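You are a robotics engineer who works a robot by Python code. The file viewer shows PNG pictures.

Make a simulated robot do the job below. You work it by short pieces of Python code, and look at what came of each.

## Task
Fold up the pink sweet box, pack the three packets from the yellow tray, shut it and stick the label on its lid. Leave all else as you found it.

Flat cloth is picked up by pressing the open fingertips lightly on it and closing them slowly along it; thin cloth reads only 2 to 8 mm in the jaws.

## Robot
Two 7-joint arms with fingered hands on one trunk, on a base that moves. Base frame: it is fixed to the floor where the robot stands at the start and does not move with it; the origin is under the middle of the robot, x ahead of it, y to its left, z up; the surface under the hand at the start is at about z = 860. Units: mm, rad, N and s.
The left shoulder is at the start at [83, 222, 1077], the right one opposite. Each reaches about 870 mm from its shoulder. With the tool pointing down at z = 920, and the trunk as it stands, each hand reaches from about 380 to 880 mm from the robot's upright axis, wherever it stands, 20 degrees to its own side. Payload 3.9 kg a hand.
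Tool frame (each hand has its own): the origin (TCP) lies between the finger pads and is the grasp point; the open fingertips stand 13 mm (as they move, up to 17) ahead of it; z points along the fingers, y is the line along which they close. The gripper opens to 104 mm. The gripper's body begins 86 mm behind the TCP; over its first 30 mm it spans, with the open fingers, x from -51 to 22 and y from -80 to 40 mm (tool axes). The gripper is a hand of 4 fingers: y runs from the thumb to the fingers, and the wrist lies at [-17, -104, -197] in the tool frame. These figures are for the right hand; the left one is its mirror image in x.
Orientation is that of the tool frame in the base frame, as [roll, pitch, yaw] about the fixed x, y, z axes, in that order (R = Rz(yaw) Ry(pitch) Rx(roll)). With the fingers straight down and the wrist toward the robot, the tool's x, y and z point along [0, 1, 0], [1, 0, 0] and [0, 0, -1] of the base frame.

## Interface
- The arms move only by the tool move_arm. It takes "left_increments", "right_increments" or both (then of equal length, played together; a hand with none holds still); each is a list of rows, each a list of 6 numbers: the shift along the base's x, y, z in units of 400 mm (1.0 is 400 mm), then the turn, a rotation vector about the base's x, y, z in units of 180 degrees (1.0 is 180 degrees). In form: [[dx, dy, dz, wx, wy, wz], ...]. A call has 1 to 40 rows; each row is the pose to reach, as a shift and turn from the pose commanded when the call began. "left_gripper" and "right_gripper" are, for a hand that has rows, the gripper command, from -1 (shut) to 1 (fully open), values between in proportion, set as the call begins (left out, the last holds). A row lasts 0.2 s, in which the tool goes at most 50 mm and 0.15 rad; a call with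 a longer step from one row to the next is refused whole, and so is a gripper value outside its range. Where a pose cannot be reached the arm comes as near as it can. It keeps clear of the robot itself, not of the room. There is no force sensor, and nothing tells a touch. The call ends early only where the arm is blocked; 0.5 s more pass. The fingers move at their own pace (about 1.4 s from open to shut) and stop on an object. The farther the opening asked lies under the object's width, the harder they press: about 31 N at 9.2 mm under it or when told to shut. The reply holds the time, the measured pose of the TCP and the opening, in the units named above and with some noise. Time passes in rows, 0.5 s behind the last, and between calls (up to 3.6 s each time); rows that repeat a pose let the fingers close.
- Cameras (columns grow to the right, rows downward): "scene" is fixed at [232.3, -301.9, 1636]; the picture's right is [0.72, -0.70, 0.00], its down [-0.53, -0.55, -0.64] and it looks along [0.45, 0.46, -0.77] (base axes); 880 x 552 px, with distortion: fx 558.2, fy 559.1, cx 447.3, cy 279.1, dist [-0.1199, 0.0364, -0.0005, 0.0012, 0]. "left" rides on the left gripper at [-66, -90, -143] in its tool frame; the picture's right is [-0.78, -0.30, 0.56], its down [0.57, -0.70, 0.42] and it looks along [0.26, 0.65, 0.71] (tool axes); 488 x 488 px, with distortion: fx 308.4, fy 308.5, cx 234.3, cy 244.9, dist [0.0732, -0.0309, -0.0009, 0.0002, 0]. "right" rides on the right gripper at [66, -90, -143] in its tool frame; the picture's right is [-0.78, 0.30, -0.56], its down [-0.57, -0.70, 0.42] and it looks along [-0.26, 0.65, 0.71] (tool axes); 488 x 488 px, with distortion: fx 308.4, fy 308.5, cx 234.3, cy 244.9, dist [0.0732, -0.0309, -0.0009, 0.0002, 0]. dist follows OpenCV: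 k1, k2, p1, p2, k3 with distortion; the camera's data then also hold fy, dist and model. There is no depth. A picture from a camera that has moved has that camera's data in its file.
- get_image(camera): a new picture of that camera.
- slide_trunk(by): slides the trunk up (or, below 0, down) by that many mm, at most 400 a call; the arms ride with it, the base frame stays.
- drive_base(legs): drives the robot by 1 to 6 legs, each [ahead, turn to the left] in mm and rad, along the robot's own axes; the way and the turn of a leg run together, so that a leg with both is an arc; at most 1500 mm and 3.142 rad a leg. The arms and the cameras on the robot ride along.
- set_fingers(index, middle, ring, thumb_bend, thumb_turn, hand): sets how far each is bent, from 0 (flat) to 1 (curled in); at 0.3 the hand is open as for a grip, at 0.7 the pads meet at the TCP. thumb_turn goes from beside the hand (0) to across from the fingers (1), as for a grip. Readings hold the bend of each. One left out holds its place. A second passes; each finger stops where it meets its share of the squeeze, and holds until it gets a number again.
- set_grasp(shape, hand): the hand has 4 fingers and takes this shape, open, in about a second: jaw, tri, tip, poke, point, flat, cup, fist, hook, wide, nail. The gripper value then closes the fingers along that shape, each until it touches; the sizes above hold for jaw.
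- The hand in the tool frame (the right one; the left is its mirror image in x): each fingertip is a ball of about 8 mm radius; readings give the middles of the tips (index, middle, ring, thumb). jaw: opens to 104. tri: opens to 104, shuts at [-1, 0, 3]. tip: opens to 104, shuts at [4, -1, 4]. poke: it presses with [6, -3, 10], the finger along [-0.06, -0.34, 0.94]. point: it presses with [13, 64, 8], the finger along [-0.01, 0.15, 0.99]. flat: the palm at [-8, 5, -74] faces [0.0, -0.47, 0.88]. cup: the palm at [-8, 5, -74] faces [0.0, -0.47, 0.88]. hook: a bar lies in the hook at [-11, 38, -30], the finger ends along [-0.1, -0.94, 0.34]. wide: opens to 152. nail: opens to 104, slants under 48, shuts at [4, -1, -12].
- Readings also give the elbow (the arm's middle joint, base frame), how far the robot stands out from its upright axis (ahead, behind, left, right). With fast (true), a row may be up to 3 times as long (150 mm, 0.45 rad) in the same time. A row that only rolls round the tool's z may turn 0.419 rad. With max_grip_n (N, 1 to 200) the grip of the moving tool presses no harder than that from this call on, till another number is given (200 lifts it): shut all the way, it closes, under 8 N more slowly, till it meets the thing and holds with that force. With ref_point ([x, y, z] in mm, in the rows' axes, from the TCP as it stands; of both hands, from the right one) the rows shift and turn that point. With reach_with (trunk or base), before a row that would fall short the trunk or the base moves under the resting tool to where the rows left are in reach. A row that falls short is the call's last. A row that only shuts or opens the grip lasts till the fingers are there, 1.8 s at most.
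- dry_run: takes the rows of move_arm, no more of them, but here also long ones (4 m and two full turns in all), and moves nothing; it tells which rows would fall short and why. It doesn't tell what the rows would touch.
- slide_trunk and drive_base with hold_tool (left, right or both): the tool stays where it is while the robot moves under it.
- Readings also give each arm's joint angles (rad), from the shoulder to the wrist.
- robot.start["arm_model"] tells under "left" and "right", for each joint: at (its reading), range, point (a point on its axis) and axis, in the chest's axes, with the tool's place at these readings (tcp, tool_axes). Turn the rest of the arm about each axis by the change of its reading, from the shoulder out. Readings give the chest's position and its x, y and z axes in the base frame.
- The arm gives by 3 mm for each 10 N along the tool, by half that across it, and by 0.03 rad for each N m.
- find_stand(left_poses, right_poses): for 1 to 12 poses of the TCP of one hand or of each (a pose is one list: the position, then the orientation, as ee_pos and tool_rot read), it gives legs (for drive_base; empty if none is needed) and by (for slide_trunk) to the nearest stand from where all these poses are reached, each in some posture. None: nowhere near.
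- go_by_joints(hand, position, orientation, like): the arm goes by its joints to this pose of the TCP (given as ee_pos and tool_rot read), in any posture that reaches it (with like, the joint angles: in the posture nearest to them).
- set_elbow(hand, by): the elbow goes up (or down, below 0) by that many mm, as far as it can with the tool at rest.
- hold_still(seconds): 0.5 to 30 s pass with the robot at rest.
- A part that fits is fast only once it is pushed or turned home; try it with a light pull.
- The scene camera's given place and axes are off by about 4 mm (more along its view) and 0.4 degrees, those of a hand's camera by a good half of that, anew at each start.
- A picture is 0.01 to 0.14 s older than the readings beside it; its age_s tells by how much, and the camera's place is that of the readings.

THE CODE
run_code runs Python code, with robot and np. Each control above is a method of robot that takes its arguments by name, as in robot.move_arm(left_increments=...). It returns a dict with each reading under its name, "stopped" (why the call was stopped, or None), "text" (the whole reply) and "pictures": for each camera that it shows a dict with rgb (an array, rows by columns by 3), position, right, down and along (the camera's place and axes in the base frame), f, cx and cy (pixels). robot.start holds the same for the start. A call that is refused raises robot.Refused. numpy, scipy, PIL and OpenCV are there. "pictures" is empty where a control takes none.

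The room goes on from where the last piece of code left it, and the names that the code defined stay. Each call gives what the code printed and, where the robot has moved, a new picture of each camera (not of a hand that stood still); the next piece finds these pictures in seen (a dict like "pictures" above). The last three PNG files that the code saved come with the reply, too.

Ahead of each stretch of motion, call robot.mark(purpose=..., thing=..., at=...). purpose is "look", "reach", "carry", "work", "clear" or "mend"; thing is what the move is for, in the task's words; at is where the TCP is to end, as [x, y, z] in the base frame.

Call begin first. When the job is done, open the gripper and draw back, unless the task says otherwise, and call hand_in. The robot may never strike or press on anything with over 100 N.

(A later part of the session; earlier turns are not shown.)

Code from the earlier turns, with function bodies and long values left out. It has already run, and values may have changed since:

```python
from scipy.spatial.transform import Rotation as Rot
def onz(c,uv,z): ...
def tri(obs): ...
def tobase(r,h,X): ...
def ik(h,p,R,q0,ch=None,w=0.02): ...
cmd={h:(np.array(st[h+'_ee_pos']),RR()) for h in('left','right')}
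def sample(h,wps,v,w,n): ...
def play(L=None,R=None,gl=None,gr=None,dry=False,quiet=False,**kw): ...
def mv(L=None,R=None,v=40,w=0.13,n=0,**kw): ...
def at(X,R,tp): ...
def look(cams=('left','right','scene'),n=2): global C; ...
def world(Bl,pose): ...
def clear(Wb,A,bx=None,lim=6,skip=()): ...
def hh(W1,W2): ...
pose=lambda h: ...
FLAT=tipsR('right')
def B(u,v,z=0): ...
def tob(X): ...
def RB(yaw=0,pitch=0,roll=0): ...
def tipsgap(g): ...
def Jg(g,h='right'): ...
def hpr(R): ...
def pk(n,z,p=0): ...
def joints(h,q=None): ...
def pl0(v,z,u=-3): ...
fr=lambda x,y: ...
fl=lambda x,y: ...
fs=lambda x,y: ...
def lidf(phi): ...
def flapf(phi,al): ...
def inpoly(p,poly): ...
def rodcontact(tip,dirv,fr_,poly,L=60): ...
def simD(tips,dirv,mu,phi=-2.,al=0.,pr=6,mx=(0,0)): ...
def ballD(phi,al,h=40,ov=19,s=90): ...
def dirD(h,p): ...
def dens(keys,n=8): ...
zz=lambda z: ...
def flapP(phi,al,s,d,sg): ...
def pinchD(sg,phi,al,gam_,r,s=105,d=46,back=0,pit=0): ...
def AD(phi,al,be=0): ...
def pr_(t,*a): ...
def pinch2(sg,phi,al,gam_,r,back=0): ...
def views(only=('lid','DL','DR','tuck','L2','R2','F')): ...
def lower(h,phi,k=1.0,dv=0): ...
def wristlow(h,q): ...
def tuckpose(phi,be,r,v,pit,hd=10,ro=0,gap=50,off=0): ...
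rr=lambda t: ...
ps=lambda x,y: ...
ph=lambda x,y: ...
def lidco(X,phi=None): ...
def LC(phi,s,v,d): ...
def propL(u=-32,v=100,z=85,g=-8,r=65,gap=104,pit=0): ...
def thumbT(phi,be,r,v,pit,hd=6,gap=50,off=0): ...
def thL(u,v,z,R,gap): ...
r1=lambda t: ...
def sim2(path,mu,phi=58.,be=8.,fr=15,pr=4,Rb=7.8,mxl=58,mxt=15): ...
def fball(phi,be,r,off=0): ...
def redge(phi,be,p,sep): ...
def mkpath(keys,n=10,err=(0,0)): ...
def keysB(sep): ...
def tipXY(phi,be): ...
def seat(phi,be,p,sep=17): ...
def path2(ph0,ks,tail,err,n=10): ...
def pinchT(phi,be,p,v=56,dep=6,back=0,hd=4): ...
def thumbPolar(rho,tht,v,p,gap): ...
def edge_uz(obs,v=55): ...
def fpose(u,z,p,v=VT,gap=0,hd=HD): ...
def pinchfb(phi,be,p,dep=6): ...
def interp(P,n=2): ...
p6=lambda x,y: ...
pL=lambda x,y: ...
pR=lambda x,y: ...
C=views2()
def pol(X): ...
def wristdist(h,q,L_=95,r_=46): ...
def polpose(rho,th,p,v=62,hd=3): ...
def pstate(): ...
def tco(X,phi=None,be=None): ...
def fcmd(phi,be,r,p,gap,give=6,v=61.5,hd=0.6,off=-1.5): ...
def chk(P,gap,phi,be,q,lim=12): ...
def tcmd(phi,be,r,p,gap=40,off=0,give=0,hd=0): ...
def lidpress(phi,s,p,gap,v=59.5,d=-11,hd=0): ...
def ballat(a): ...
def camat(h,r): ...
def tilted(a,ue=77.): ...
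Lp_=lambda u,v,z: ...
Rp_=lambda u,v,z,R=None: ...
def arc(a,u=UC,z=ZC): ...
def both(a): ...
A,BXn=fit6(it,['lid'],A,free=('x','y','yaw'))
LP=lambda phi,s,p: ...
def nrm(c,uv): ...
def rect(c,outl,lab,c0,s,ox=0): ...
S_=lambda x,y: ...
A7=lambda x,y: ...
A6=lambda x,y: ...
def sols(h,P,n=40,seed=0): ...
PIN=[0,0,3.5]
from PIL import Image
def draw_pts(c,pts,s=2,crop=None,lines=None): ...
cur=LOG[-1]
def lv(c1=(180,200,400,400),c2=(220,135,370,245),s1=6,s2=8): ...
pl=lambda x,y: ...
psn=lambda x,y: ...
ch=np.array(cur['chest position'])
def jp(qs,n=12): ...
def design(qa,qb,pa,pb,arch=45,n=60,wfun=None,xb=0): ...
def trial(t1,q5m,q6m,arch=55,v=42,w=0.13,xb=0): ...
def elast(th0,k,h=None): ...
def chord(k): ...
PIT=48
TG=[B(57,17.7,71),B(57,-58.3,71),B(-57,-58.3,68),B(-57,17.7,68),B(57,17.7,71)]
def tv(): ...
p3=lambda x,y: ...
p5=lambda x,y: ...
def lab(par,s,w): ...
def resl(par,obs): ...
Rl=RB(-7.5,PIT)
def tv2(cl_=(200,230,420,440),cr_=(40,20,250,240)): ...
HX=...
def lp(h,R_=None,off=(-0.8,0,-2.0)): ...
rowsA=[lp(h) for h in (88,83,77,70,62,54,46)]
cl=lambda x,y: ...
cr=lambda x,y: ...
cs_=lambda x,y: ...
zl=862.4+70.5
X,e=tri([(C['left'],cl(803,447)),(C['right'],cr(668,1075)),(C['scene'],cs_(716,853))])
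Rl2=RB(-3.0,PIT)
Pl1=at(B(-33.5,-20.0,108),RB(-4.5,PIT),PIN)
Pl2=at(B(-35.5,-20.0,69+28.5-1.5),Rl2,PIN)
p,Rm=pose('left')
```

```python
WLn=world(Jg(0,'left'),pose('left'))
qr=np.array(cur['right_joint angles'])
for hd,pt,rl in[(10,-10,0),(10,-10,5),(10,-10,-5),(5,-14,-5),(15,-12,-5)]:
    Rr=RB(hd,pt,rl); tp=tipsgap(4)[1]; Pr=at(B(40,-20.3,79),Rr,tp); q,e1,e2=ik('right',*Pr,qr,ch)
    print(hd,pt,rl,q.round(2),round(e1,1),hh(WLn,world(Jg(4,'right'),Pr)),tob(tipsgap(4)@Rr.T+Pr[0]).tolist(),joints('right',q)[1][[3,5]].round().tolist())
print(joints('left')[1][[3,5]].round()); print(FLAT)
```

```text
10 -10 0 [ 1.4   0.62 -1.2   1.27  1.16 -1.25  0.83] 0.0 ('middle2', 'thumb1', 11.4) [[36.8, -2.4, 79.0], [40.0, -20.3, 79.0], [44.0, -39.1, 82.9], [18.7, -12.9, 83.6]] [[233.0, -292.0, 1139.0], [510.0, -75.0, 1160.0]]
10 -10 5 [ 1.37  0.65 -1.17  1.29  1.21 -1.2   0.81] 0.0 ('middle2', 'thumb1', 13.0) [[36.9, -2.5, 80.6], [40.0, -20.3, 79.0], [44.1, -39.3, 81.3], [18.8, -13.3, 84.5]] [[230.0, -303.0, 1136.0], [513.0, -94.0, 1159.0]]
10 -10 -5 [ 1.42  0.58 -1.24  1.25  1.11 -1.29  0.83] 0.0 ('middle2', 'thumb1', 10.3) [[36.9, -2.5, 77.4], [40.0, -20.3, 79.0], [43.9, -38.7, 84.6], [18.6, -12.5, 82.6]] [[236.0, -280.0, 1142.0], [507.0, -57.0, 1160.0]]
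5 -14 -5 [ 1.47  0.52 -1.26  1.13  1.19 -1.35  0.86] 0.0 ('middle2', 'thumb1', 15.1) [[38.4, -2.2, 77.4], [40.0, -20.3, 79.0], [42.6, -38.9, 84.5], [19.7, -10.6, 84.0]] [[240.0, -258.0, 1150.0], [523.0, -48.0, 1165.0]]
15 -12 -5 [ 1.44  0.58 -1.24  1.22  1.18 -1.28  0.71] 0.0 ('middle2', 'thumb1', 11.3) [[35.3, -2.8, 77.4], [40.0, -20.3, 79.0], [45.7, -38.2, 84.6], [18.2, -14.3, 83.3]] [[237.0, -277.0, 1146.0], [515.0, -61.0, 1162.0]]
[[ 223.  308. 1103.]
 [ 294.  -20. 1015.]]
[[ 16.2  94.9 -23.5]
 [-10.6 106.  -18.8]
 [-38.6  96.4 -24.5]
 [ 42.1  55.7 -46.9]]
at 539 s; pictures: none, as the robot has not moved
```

```python
RP=RB(10,-12,6); TPm=tipsgap(4)[1]
rp=lambda u,v,z,R_=None:at(B(u,v,z),RP if R_ is None else R_,TPm)
w=[rp(38,-85,132,RB(26,-7,3)),rp(42,-32,108,RB(13,-11,5.5)),rp(41,-20.3,92)]
rowsR=sample('right',w,30,0.1,8)+[rp(41,-20.3,84),rp(41,-20.3,78),rp(41,-20.3,73)]
prev=cmd['right']
for i,P_ in enumerate(rowsR):
    g=max(4,70-(i+1)*0.2*40)
    print(i,tob(P_[0]),round(g),hh(WLn,world(Jg(g,'right'),P_)),hh(WLn,world(Jg(4,'right'),P_)),clear(world(Jg(g,'right'),P_),A,lim=8),round(np.linalg.norm(P_[0]-prev[0]),1),round(np.linalg.norm(Rot.from_matrix(P_[1]@prev[1].T).as_rotvec()),3)); prev=P_
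play(R=rowsR,dry=True)
```

```text
0 [[  -5.7 -141.3  147.2]] 62 ('index2', 'indexT', 80.1) ('index1', 'index2', 88.1) {} 21.1 0.082
1 [[   3.6 -122.6  144.3]] 54 ('index2', 'indexT', 73.5) ('index1', 'index2', 77.4) {} 21.1 0.082
2 [[  13.  -103.9  141.5]] 46 ('index2', 'indexT', 69.1) ('index2', 'indexT', 66.8) {} 21.1 0.082
3 [[ 22.3 -85.2 138.7]] 38 ('index1', 'thumbT', 61.6) ('index2', 'indexT', 60.3) {} 21.1 0.082
4 [[ 26.6 -66.1 132.3]] 30 ('index2', 'thumbT', 44.9) ('index2', 'thumb2', 48.8) {} 20.6 0.082
5 [[ 28.7 -46.8 124.4]] 22 ('index2', 'thumb2', 31.6) ('index2', 'thumb2', 36.4) {} 21.0 0.082
6 [[ 30.8 -27.5 116.4]] 14 ('middle2', 'thumb2', 24.4) ('middle2', 'thumb2', 26.9) {} 21.0 0.082
7 [[ 30.8 -11.6  99.1]] 6 ('middle2', 'thumb2', 17.0) ('middle2', 'thumb1', 17.7) {} 23.5 0.07
8 [[ 30.8 -11.6  91.1]] 4 ('middle2', 'thumb1', 16.6) ('middle2', 'thumb1', 16.6) {'lid': ('middleT', 6.3)} 8.0 0.0
9 [[ 30.8 -11.6  85.1]] 4 ('middle2', 'thumb1', 15.9) ('middle2', 'thumb1', 15.9) {'lid': ('middleT', 0.3)} 6.0 0.0
10 [[ 30.8 -11.6  80.1]] 4 ('middle2', 'thumb1', 15.4) ('middle2', 'thumb1', 15.4) {'lid': ('middleT', -4.7)} 5.0 0.0
every row is in reach
at 539 s; pictures: scene
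```

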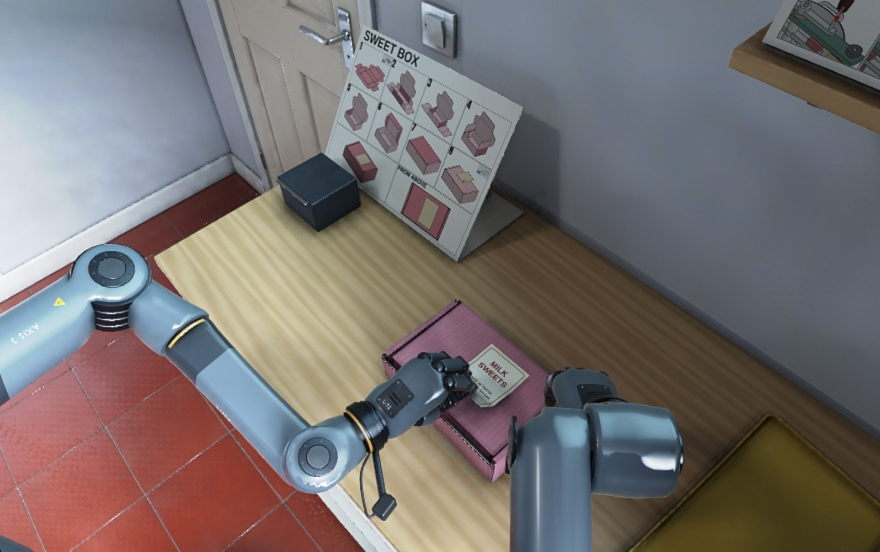

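```python
robot.mark(purpose='work',thing='label',at=[float(v) for v in rowsR[-1][0]])
play(R=rowsR,gr=4,max_grip_n=200)
print(tob(tobase(cur,'right',cur['right_fingertips'])))
look(n=3); tv2(cl_=(170,150,420,400),cr_=(60,160,320,420))
Image.fromarray(draw_pts(C['scene'],[],s=7,crop=(380,280,580,480),lines=[TG])).save('s.png')
```

```text
t 541.3 stopped None chest [-138.2, -0.4, 1141.0]
right [575.9, -46.7, 944.3] err [0.2 1.2 1.8] [-0.006  0.002  0.001] gap 5.7 jaw q [1.38, 0.61, -1.16, 1.22, 1.25, -1.22, 0.77]
    tips [[7.9, 9.4, 3.7], [-11.0, 9.3, 2.9], [-30.0, 11.4, 0.0], [0.4, -13.3, 3.7]] bend [0.69, 0.7, 0.68, 0.67, 1.0]
    base [[583.0, -37.2, 939.5], [585.8, -55.8, 938.4], [591.2, -74.4, 938.9], [562.2, -48.2, 943.5]]
[[ 37.8  -0.6  77.1]
 [ 41.2 -19.2  76. ]
 [ 47.1 -37.6  76.5]
 [ 17.3 -12.3  81.1]]
at 541 s; pictures: scene, right, a.png, b.png, s.png
```

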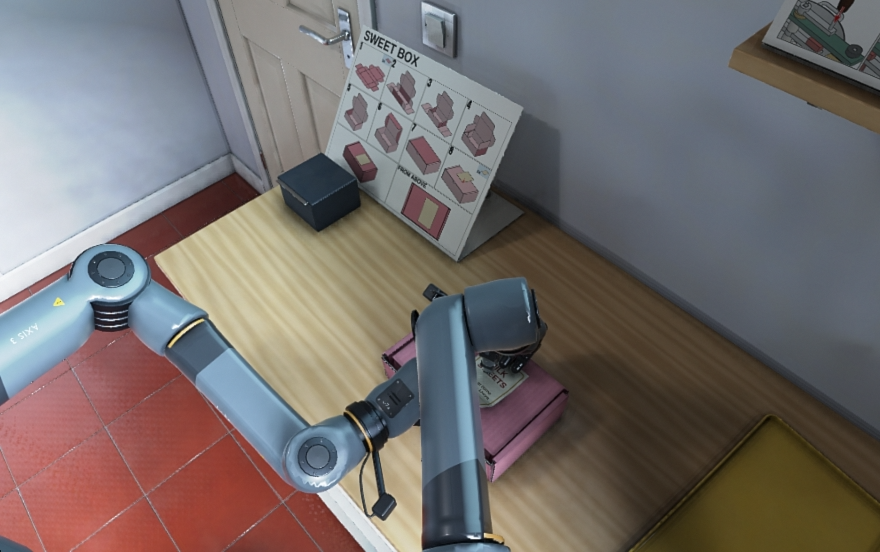

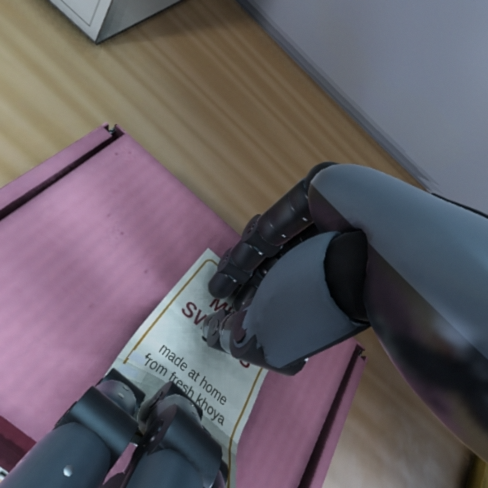

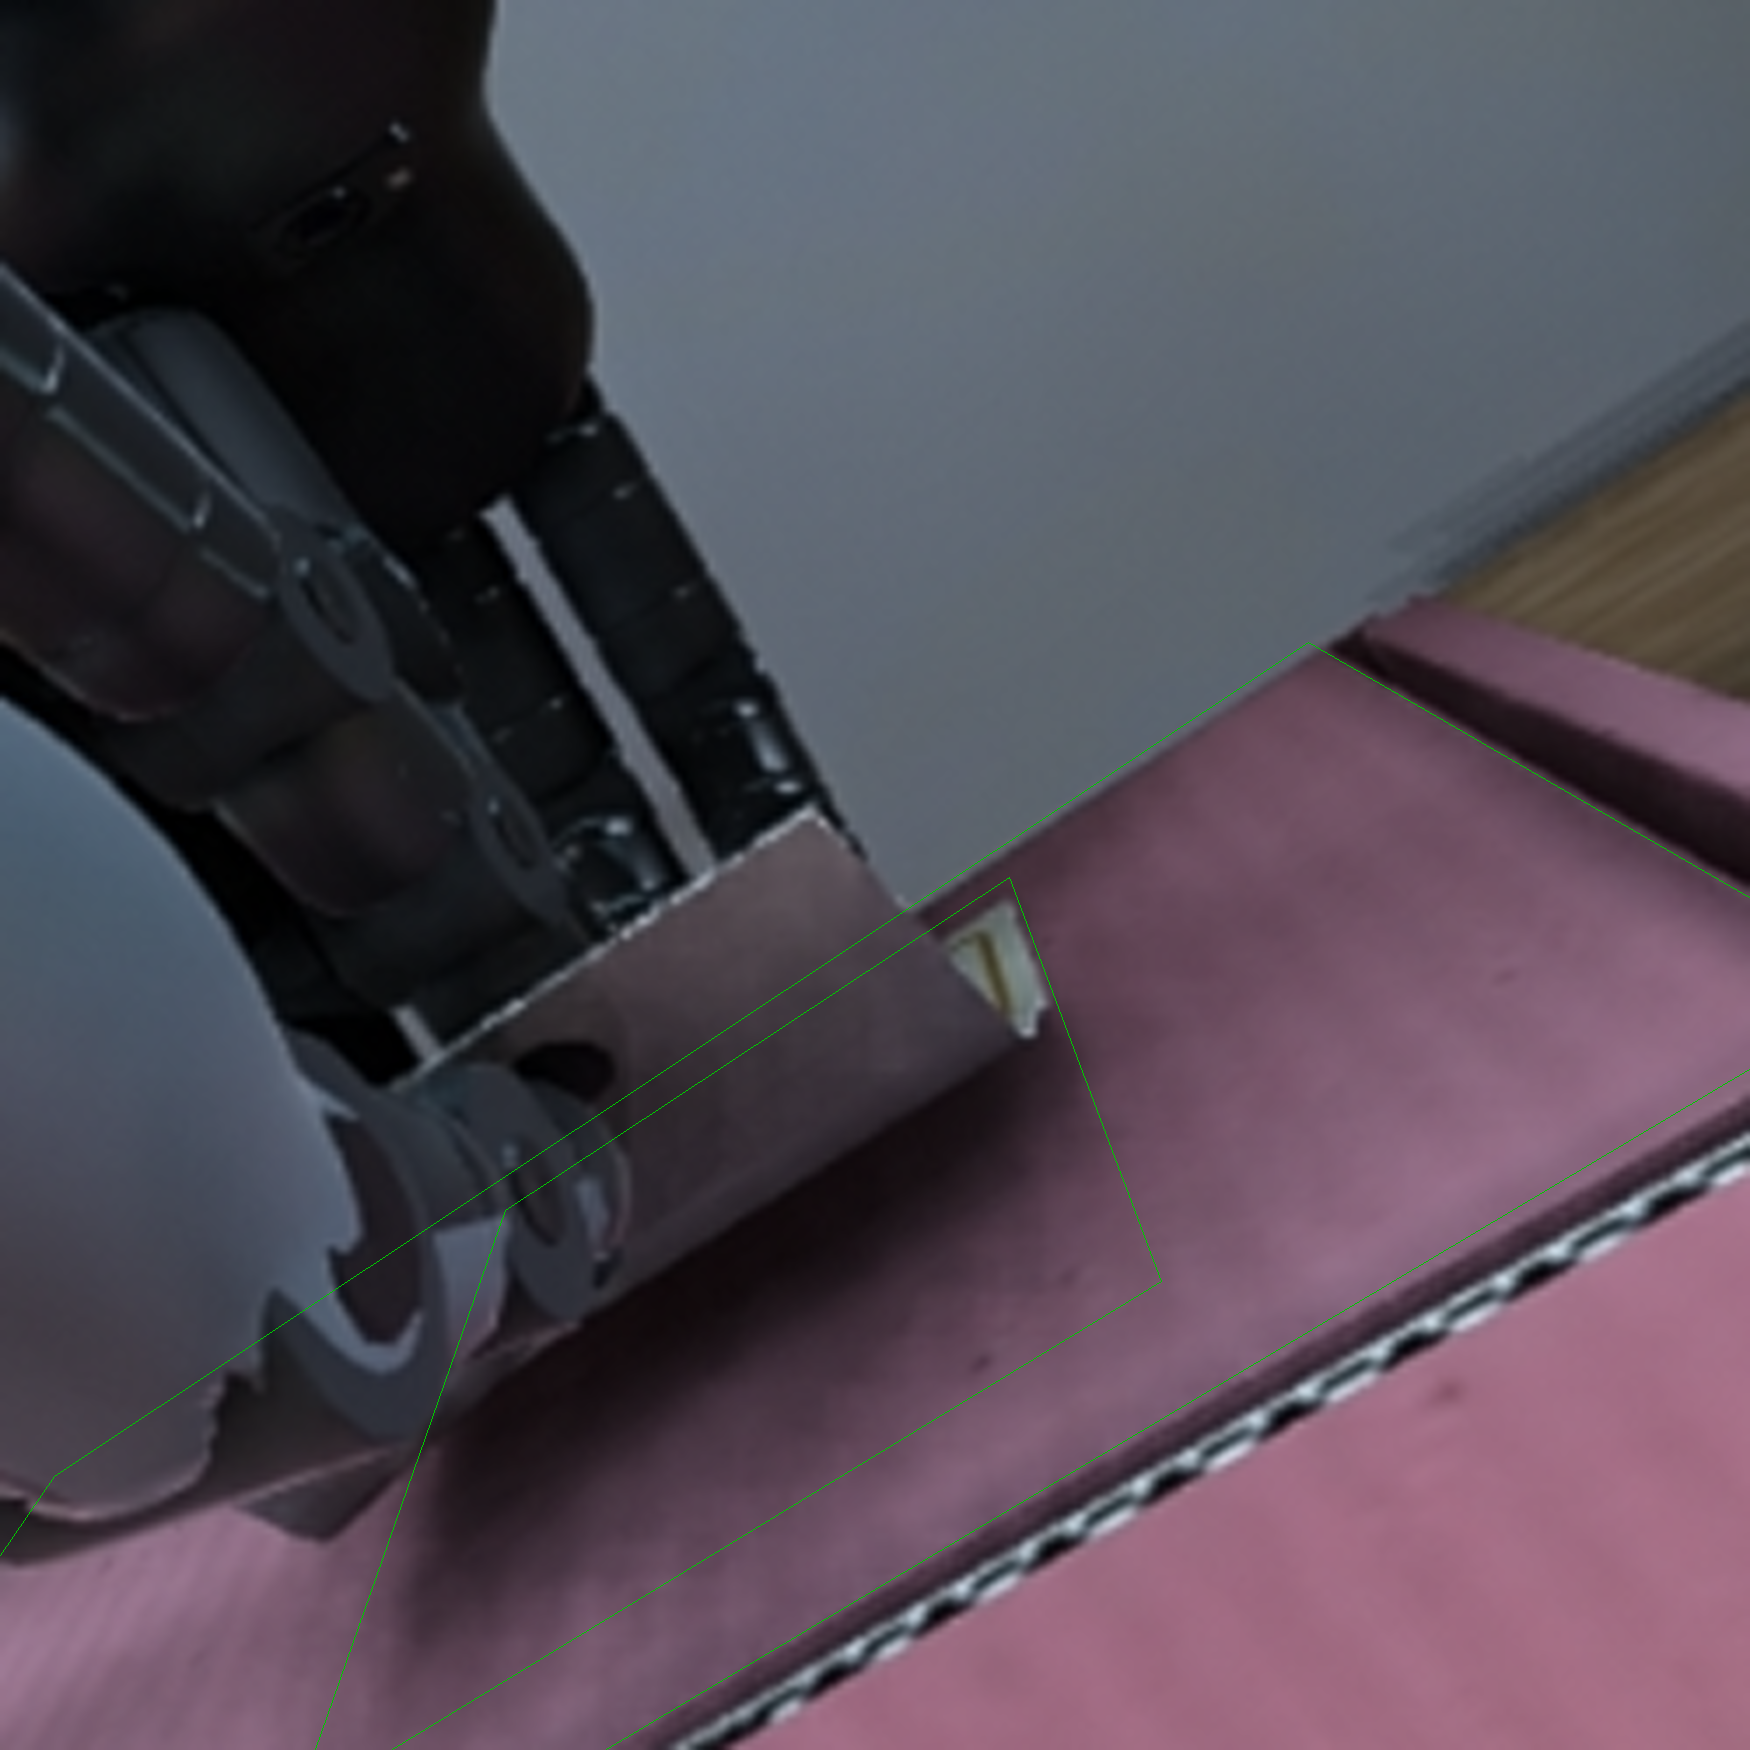

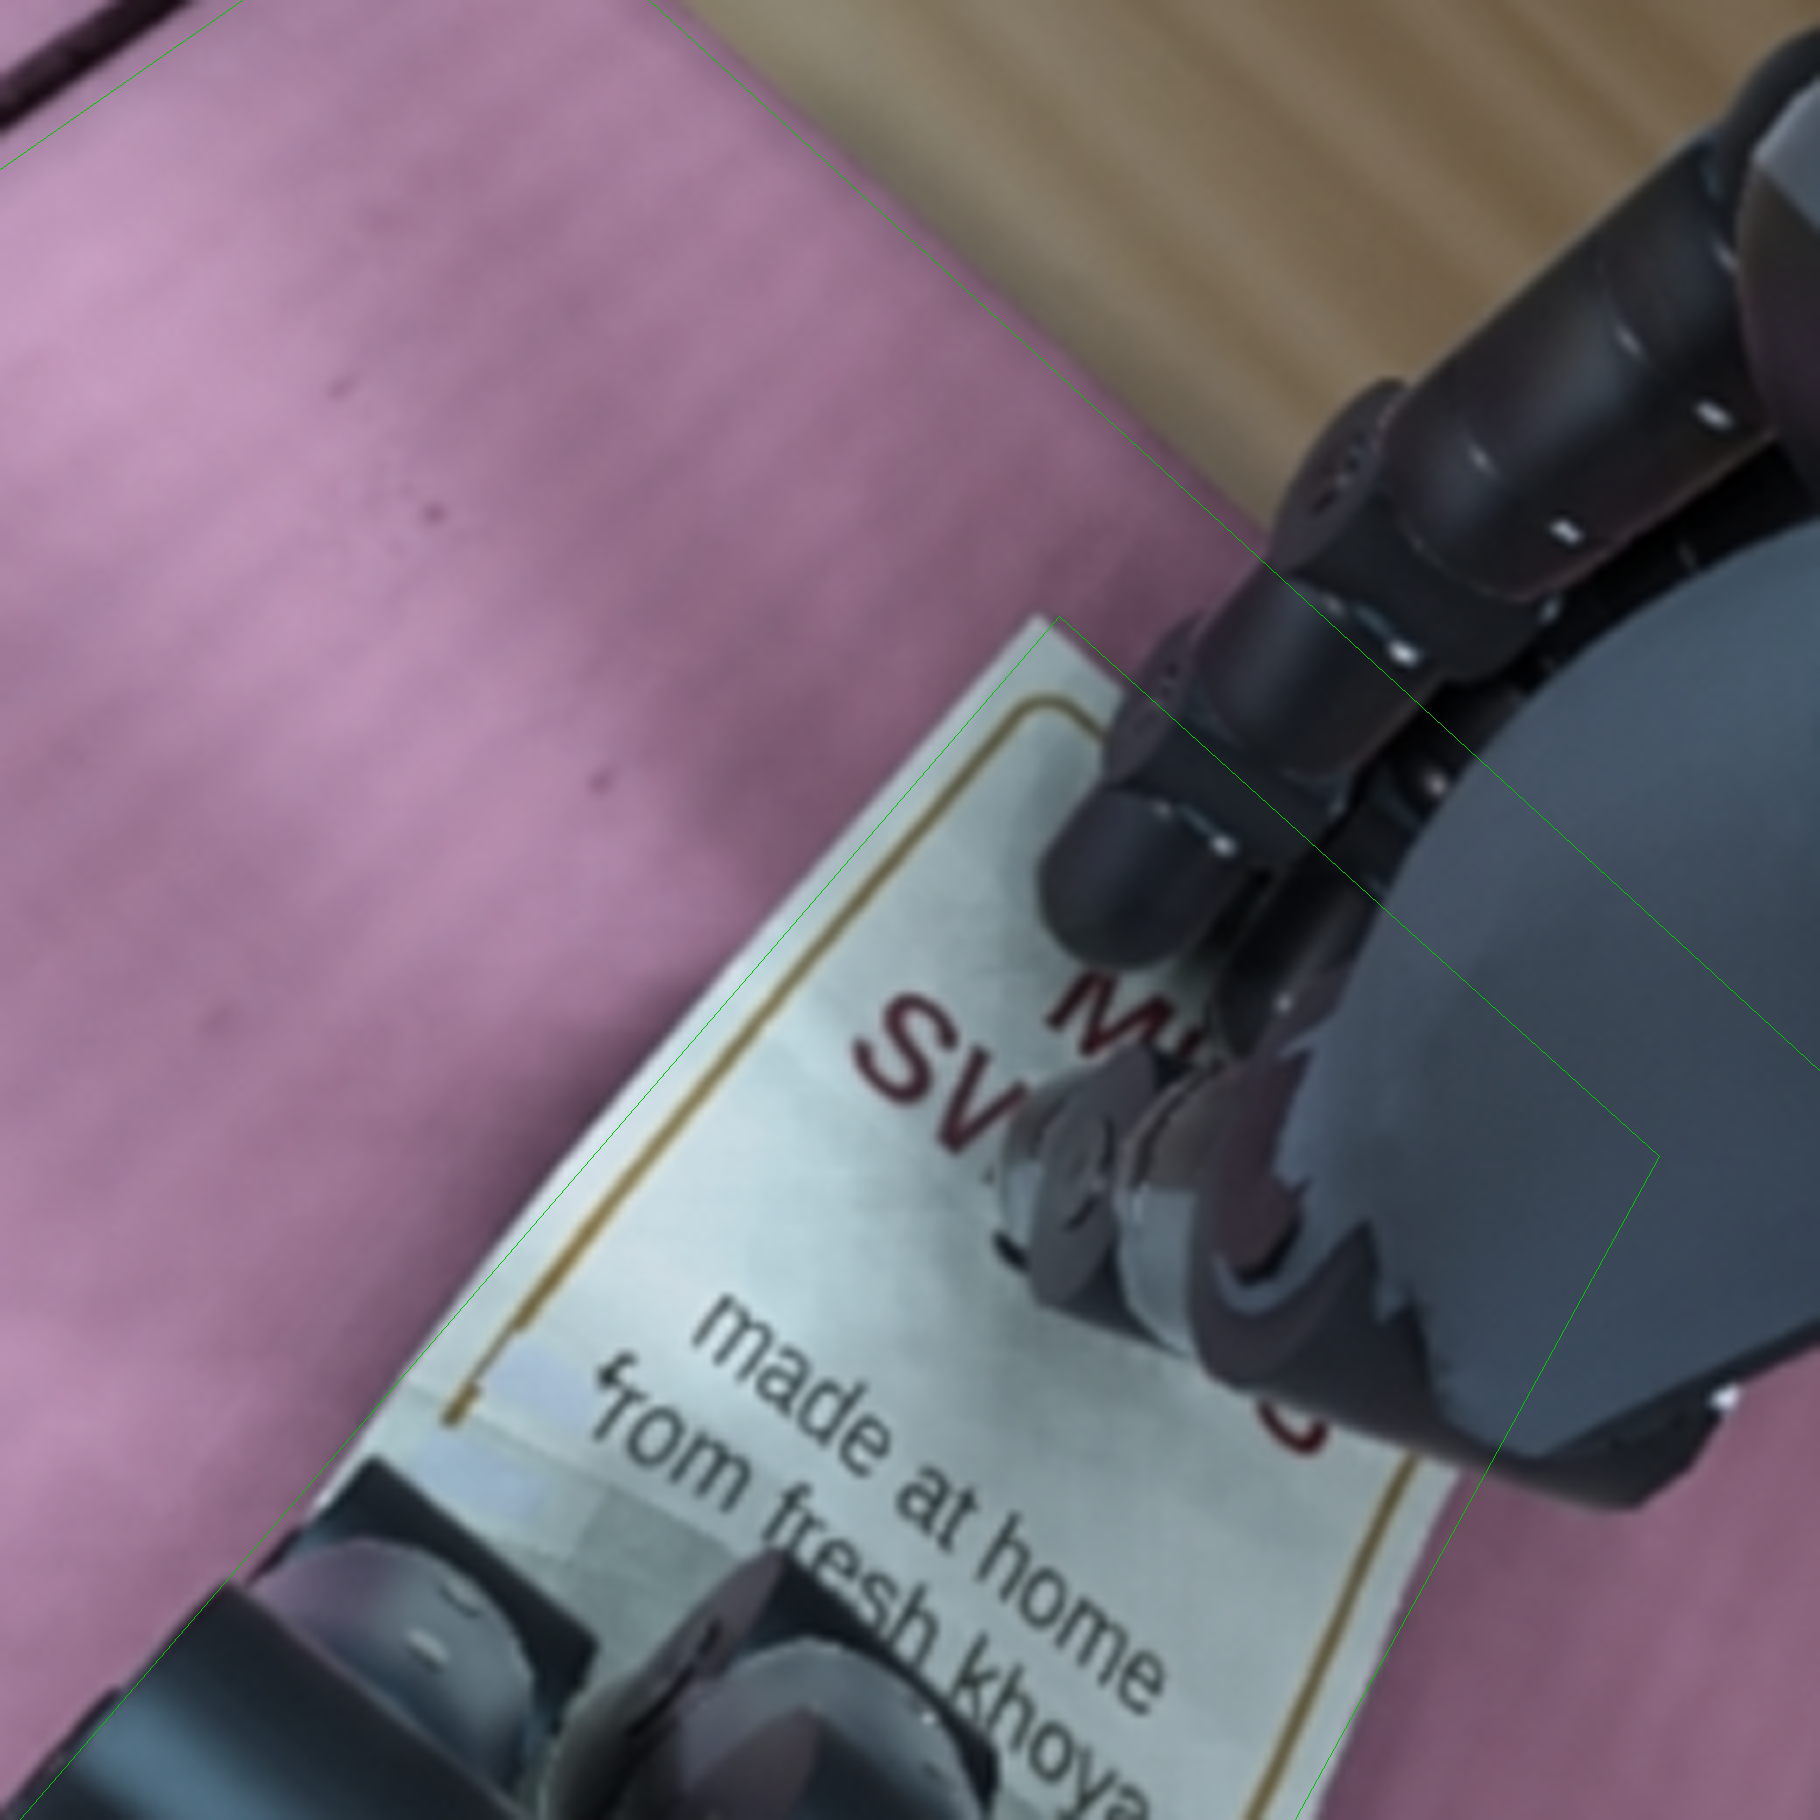

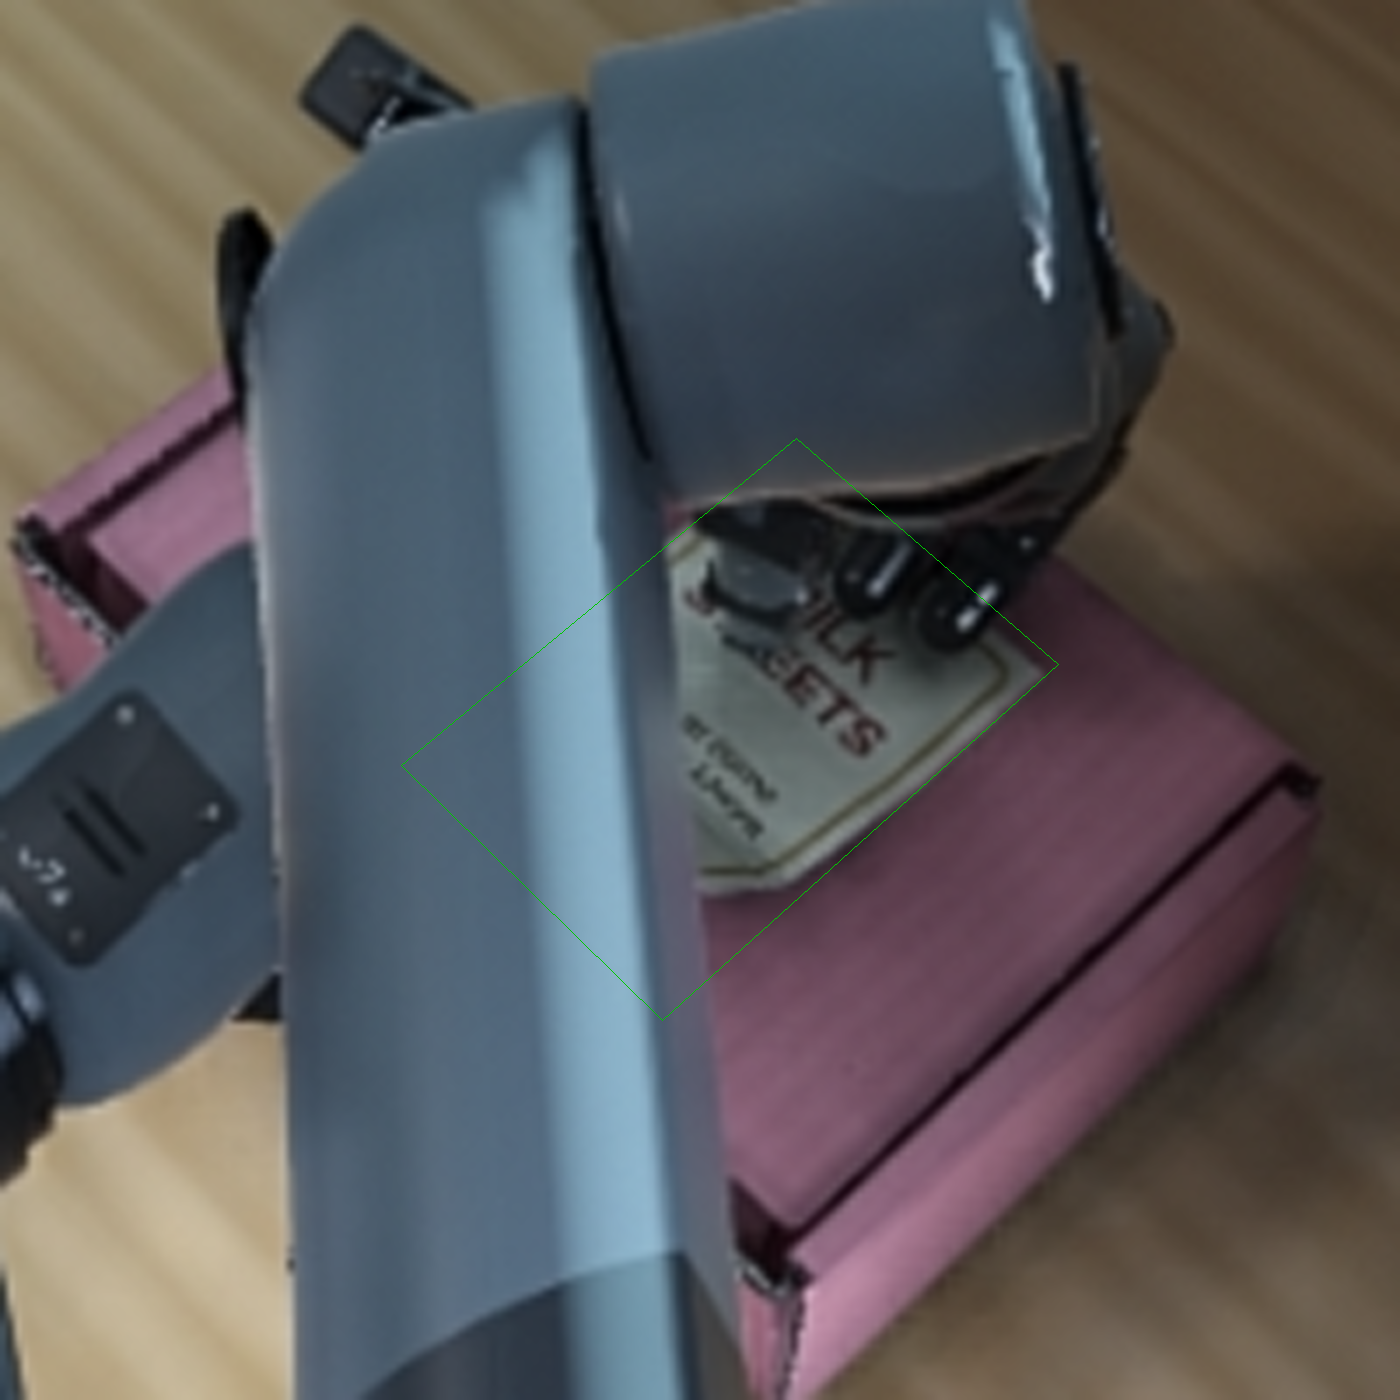

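```python
Pr=rp(41,-21,67)
robot.mark(purpose='work',thing='label',at=[float(v) for v in Pr[0]])
play(L=[cmd['left']]*3,R=[rp(41,-20.6,70),Pr,Pr],gl=14,max_grip_n=200)
print(tob(tobase(cur,'right',cur['right_fingertips']))); print(tob(tobase(cur,'left',cur['left_fingertips'])))
look(n=3); tv2(cl_=(170,150,420,400),cr_=(20,228,280,488))
```

```text
t 543.1 stopped None chest [-140.8, -0.4, 1141.1]
left [506.2, -53.3, 962.7] err [-0.4  0.8  2. ] [-0.003 -0.001  0.003] gap 14.9 jaw q [1.3, 0.65, -1.65, 1.77, -0.25, -1.34, 1.98]
    tips [[-7.7, 14.7, 3.7], [10.7, 15.1, 3.7], [30.6, 14.2, 1.3], [-1.4, -20.6, 4.0]] bend [0.65, 0.65, 0.65, 0.64, 1.0]
    base [[518.1, -61.9, 971.2], [519.9, -43.6, 971.4], [519.0, -23.6, 972.3], [495.3, -53.9, 944.7]]
right [575.2, -46.0, 944.5] err [-0.5  2.6  8. ] [-0.009 -0.004  0.001] gap 4.3 jaw q [1.38, 0.62, -1.17, 1.22, 1.25, -1.21, 0.78]
    tips [[7.9, 9.4, 3.7], [-11.6, 7.7, 3.2], [-30.0, 11.4, 0.0], [0.4, -11.2, 2.8]] bend [0.69, 0.7, 0.68, 0.68, 1.0]
    base [[582.3, -36.5, 939.7], [583.6, -56.0, 938.7], [590.6, -73.7, 939.3], [563.7, -47.2, 944.1]]
[[ 37.1   0.   77.3]
 [ 39.  -19.4  76.3]
 [ 46.4 -36.9  76.9]
 [ 18.8 -11.3  81.7]]
[[-26.3 -27.3 108.8]
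 [-25.1  -8.9 109. ]
 [-26.5  11.  109.9]
 [-49.3 -19.9  82.3]]
at 543 s; pictures: scene, left, a.png, b.png
```

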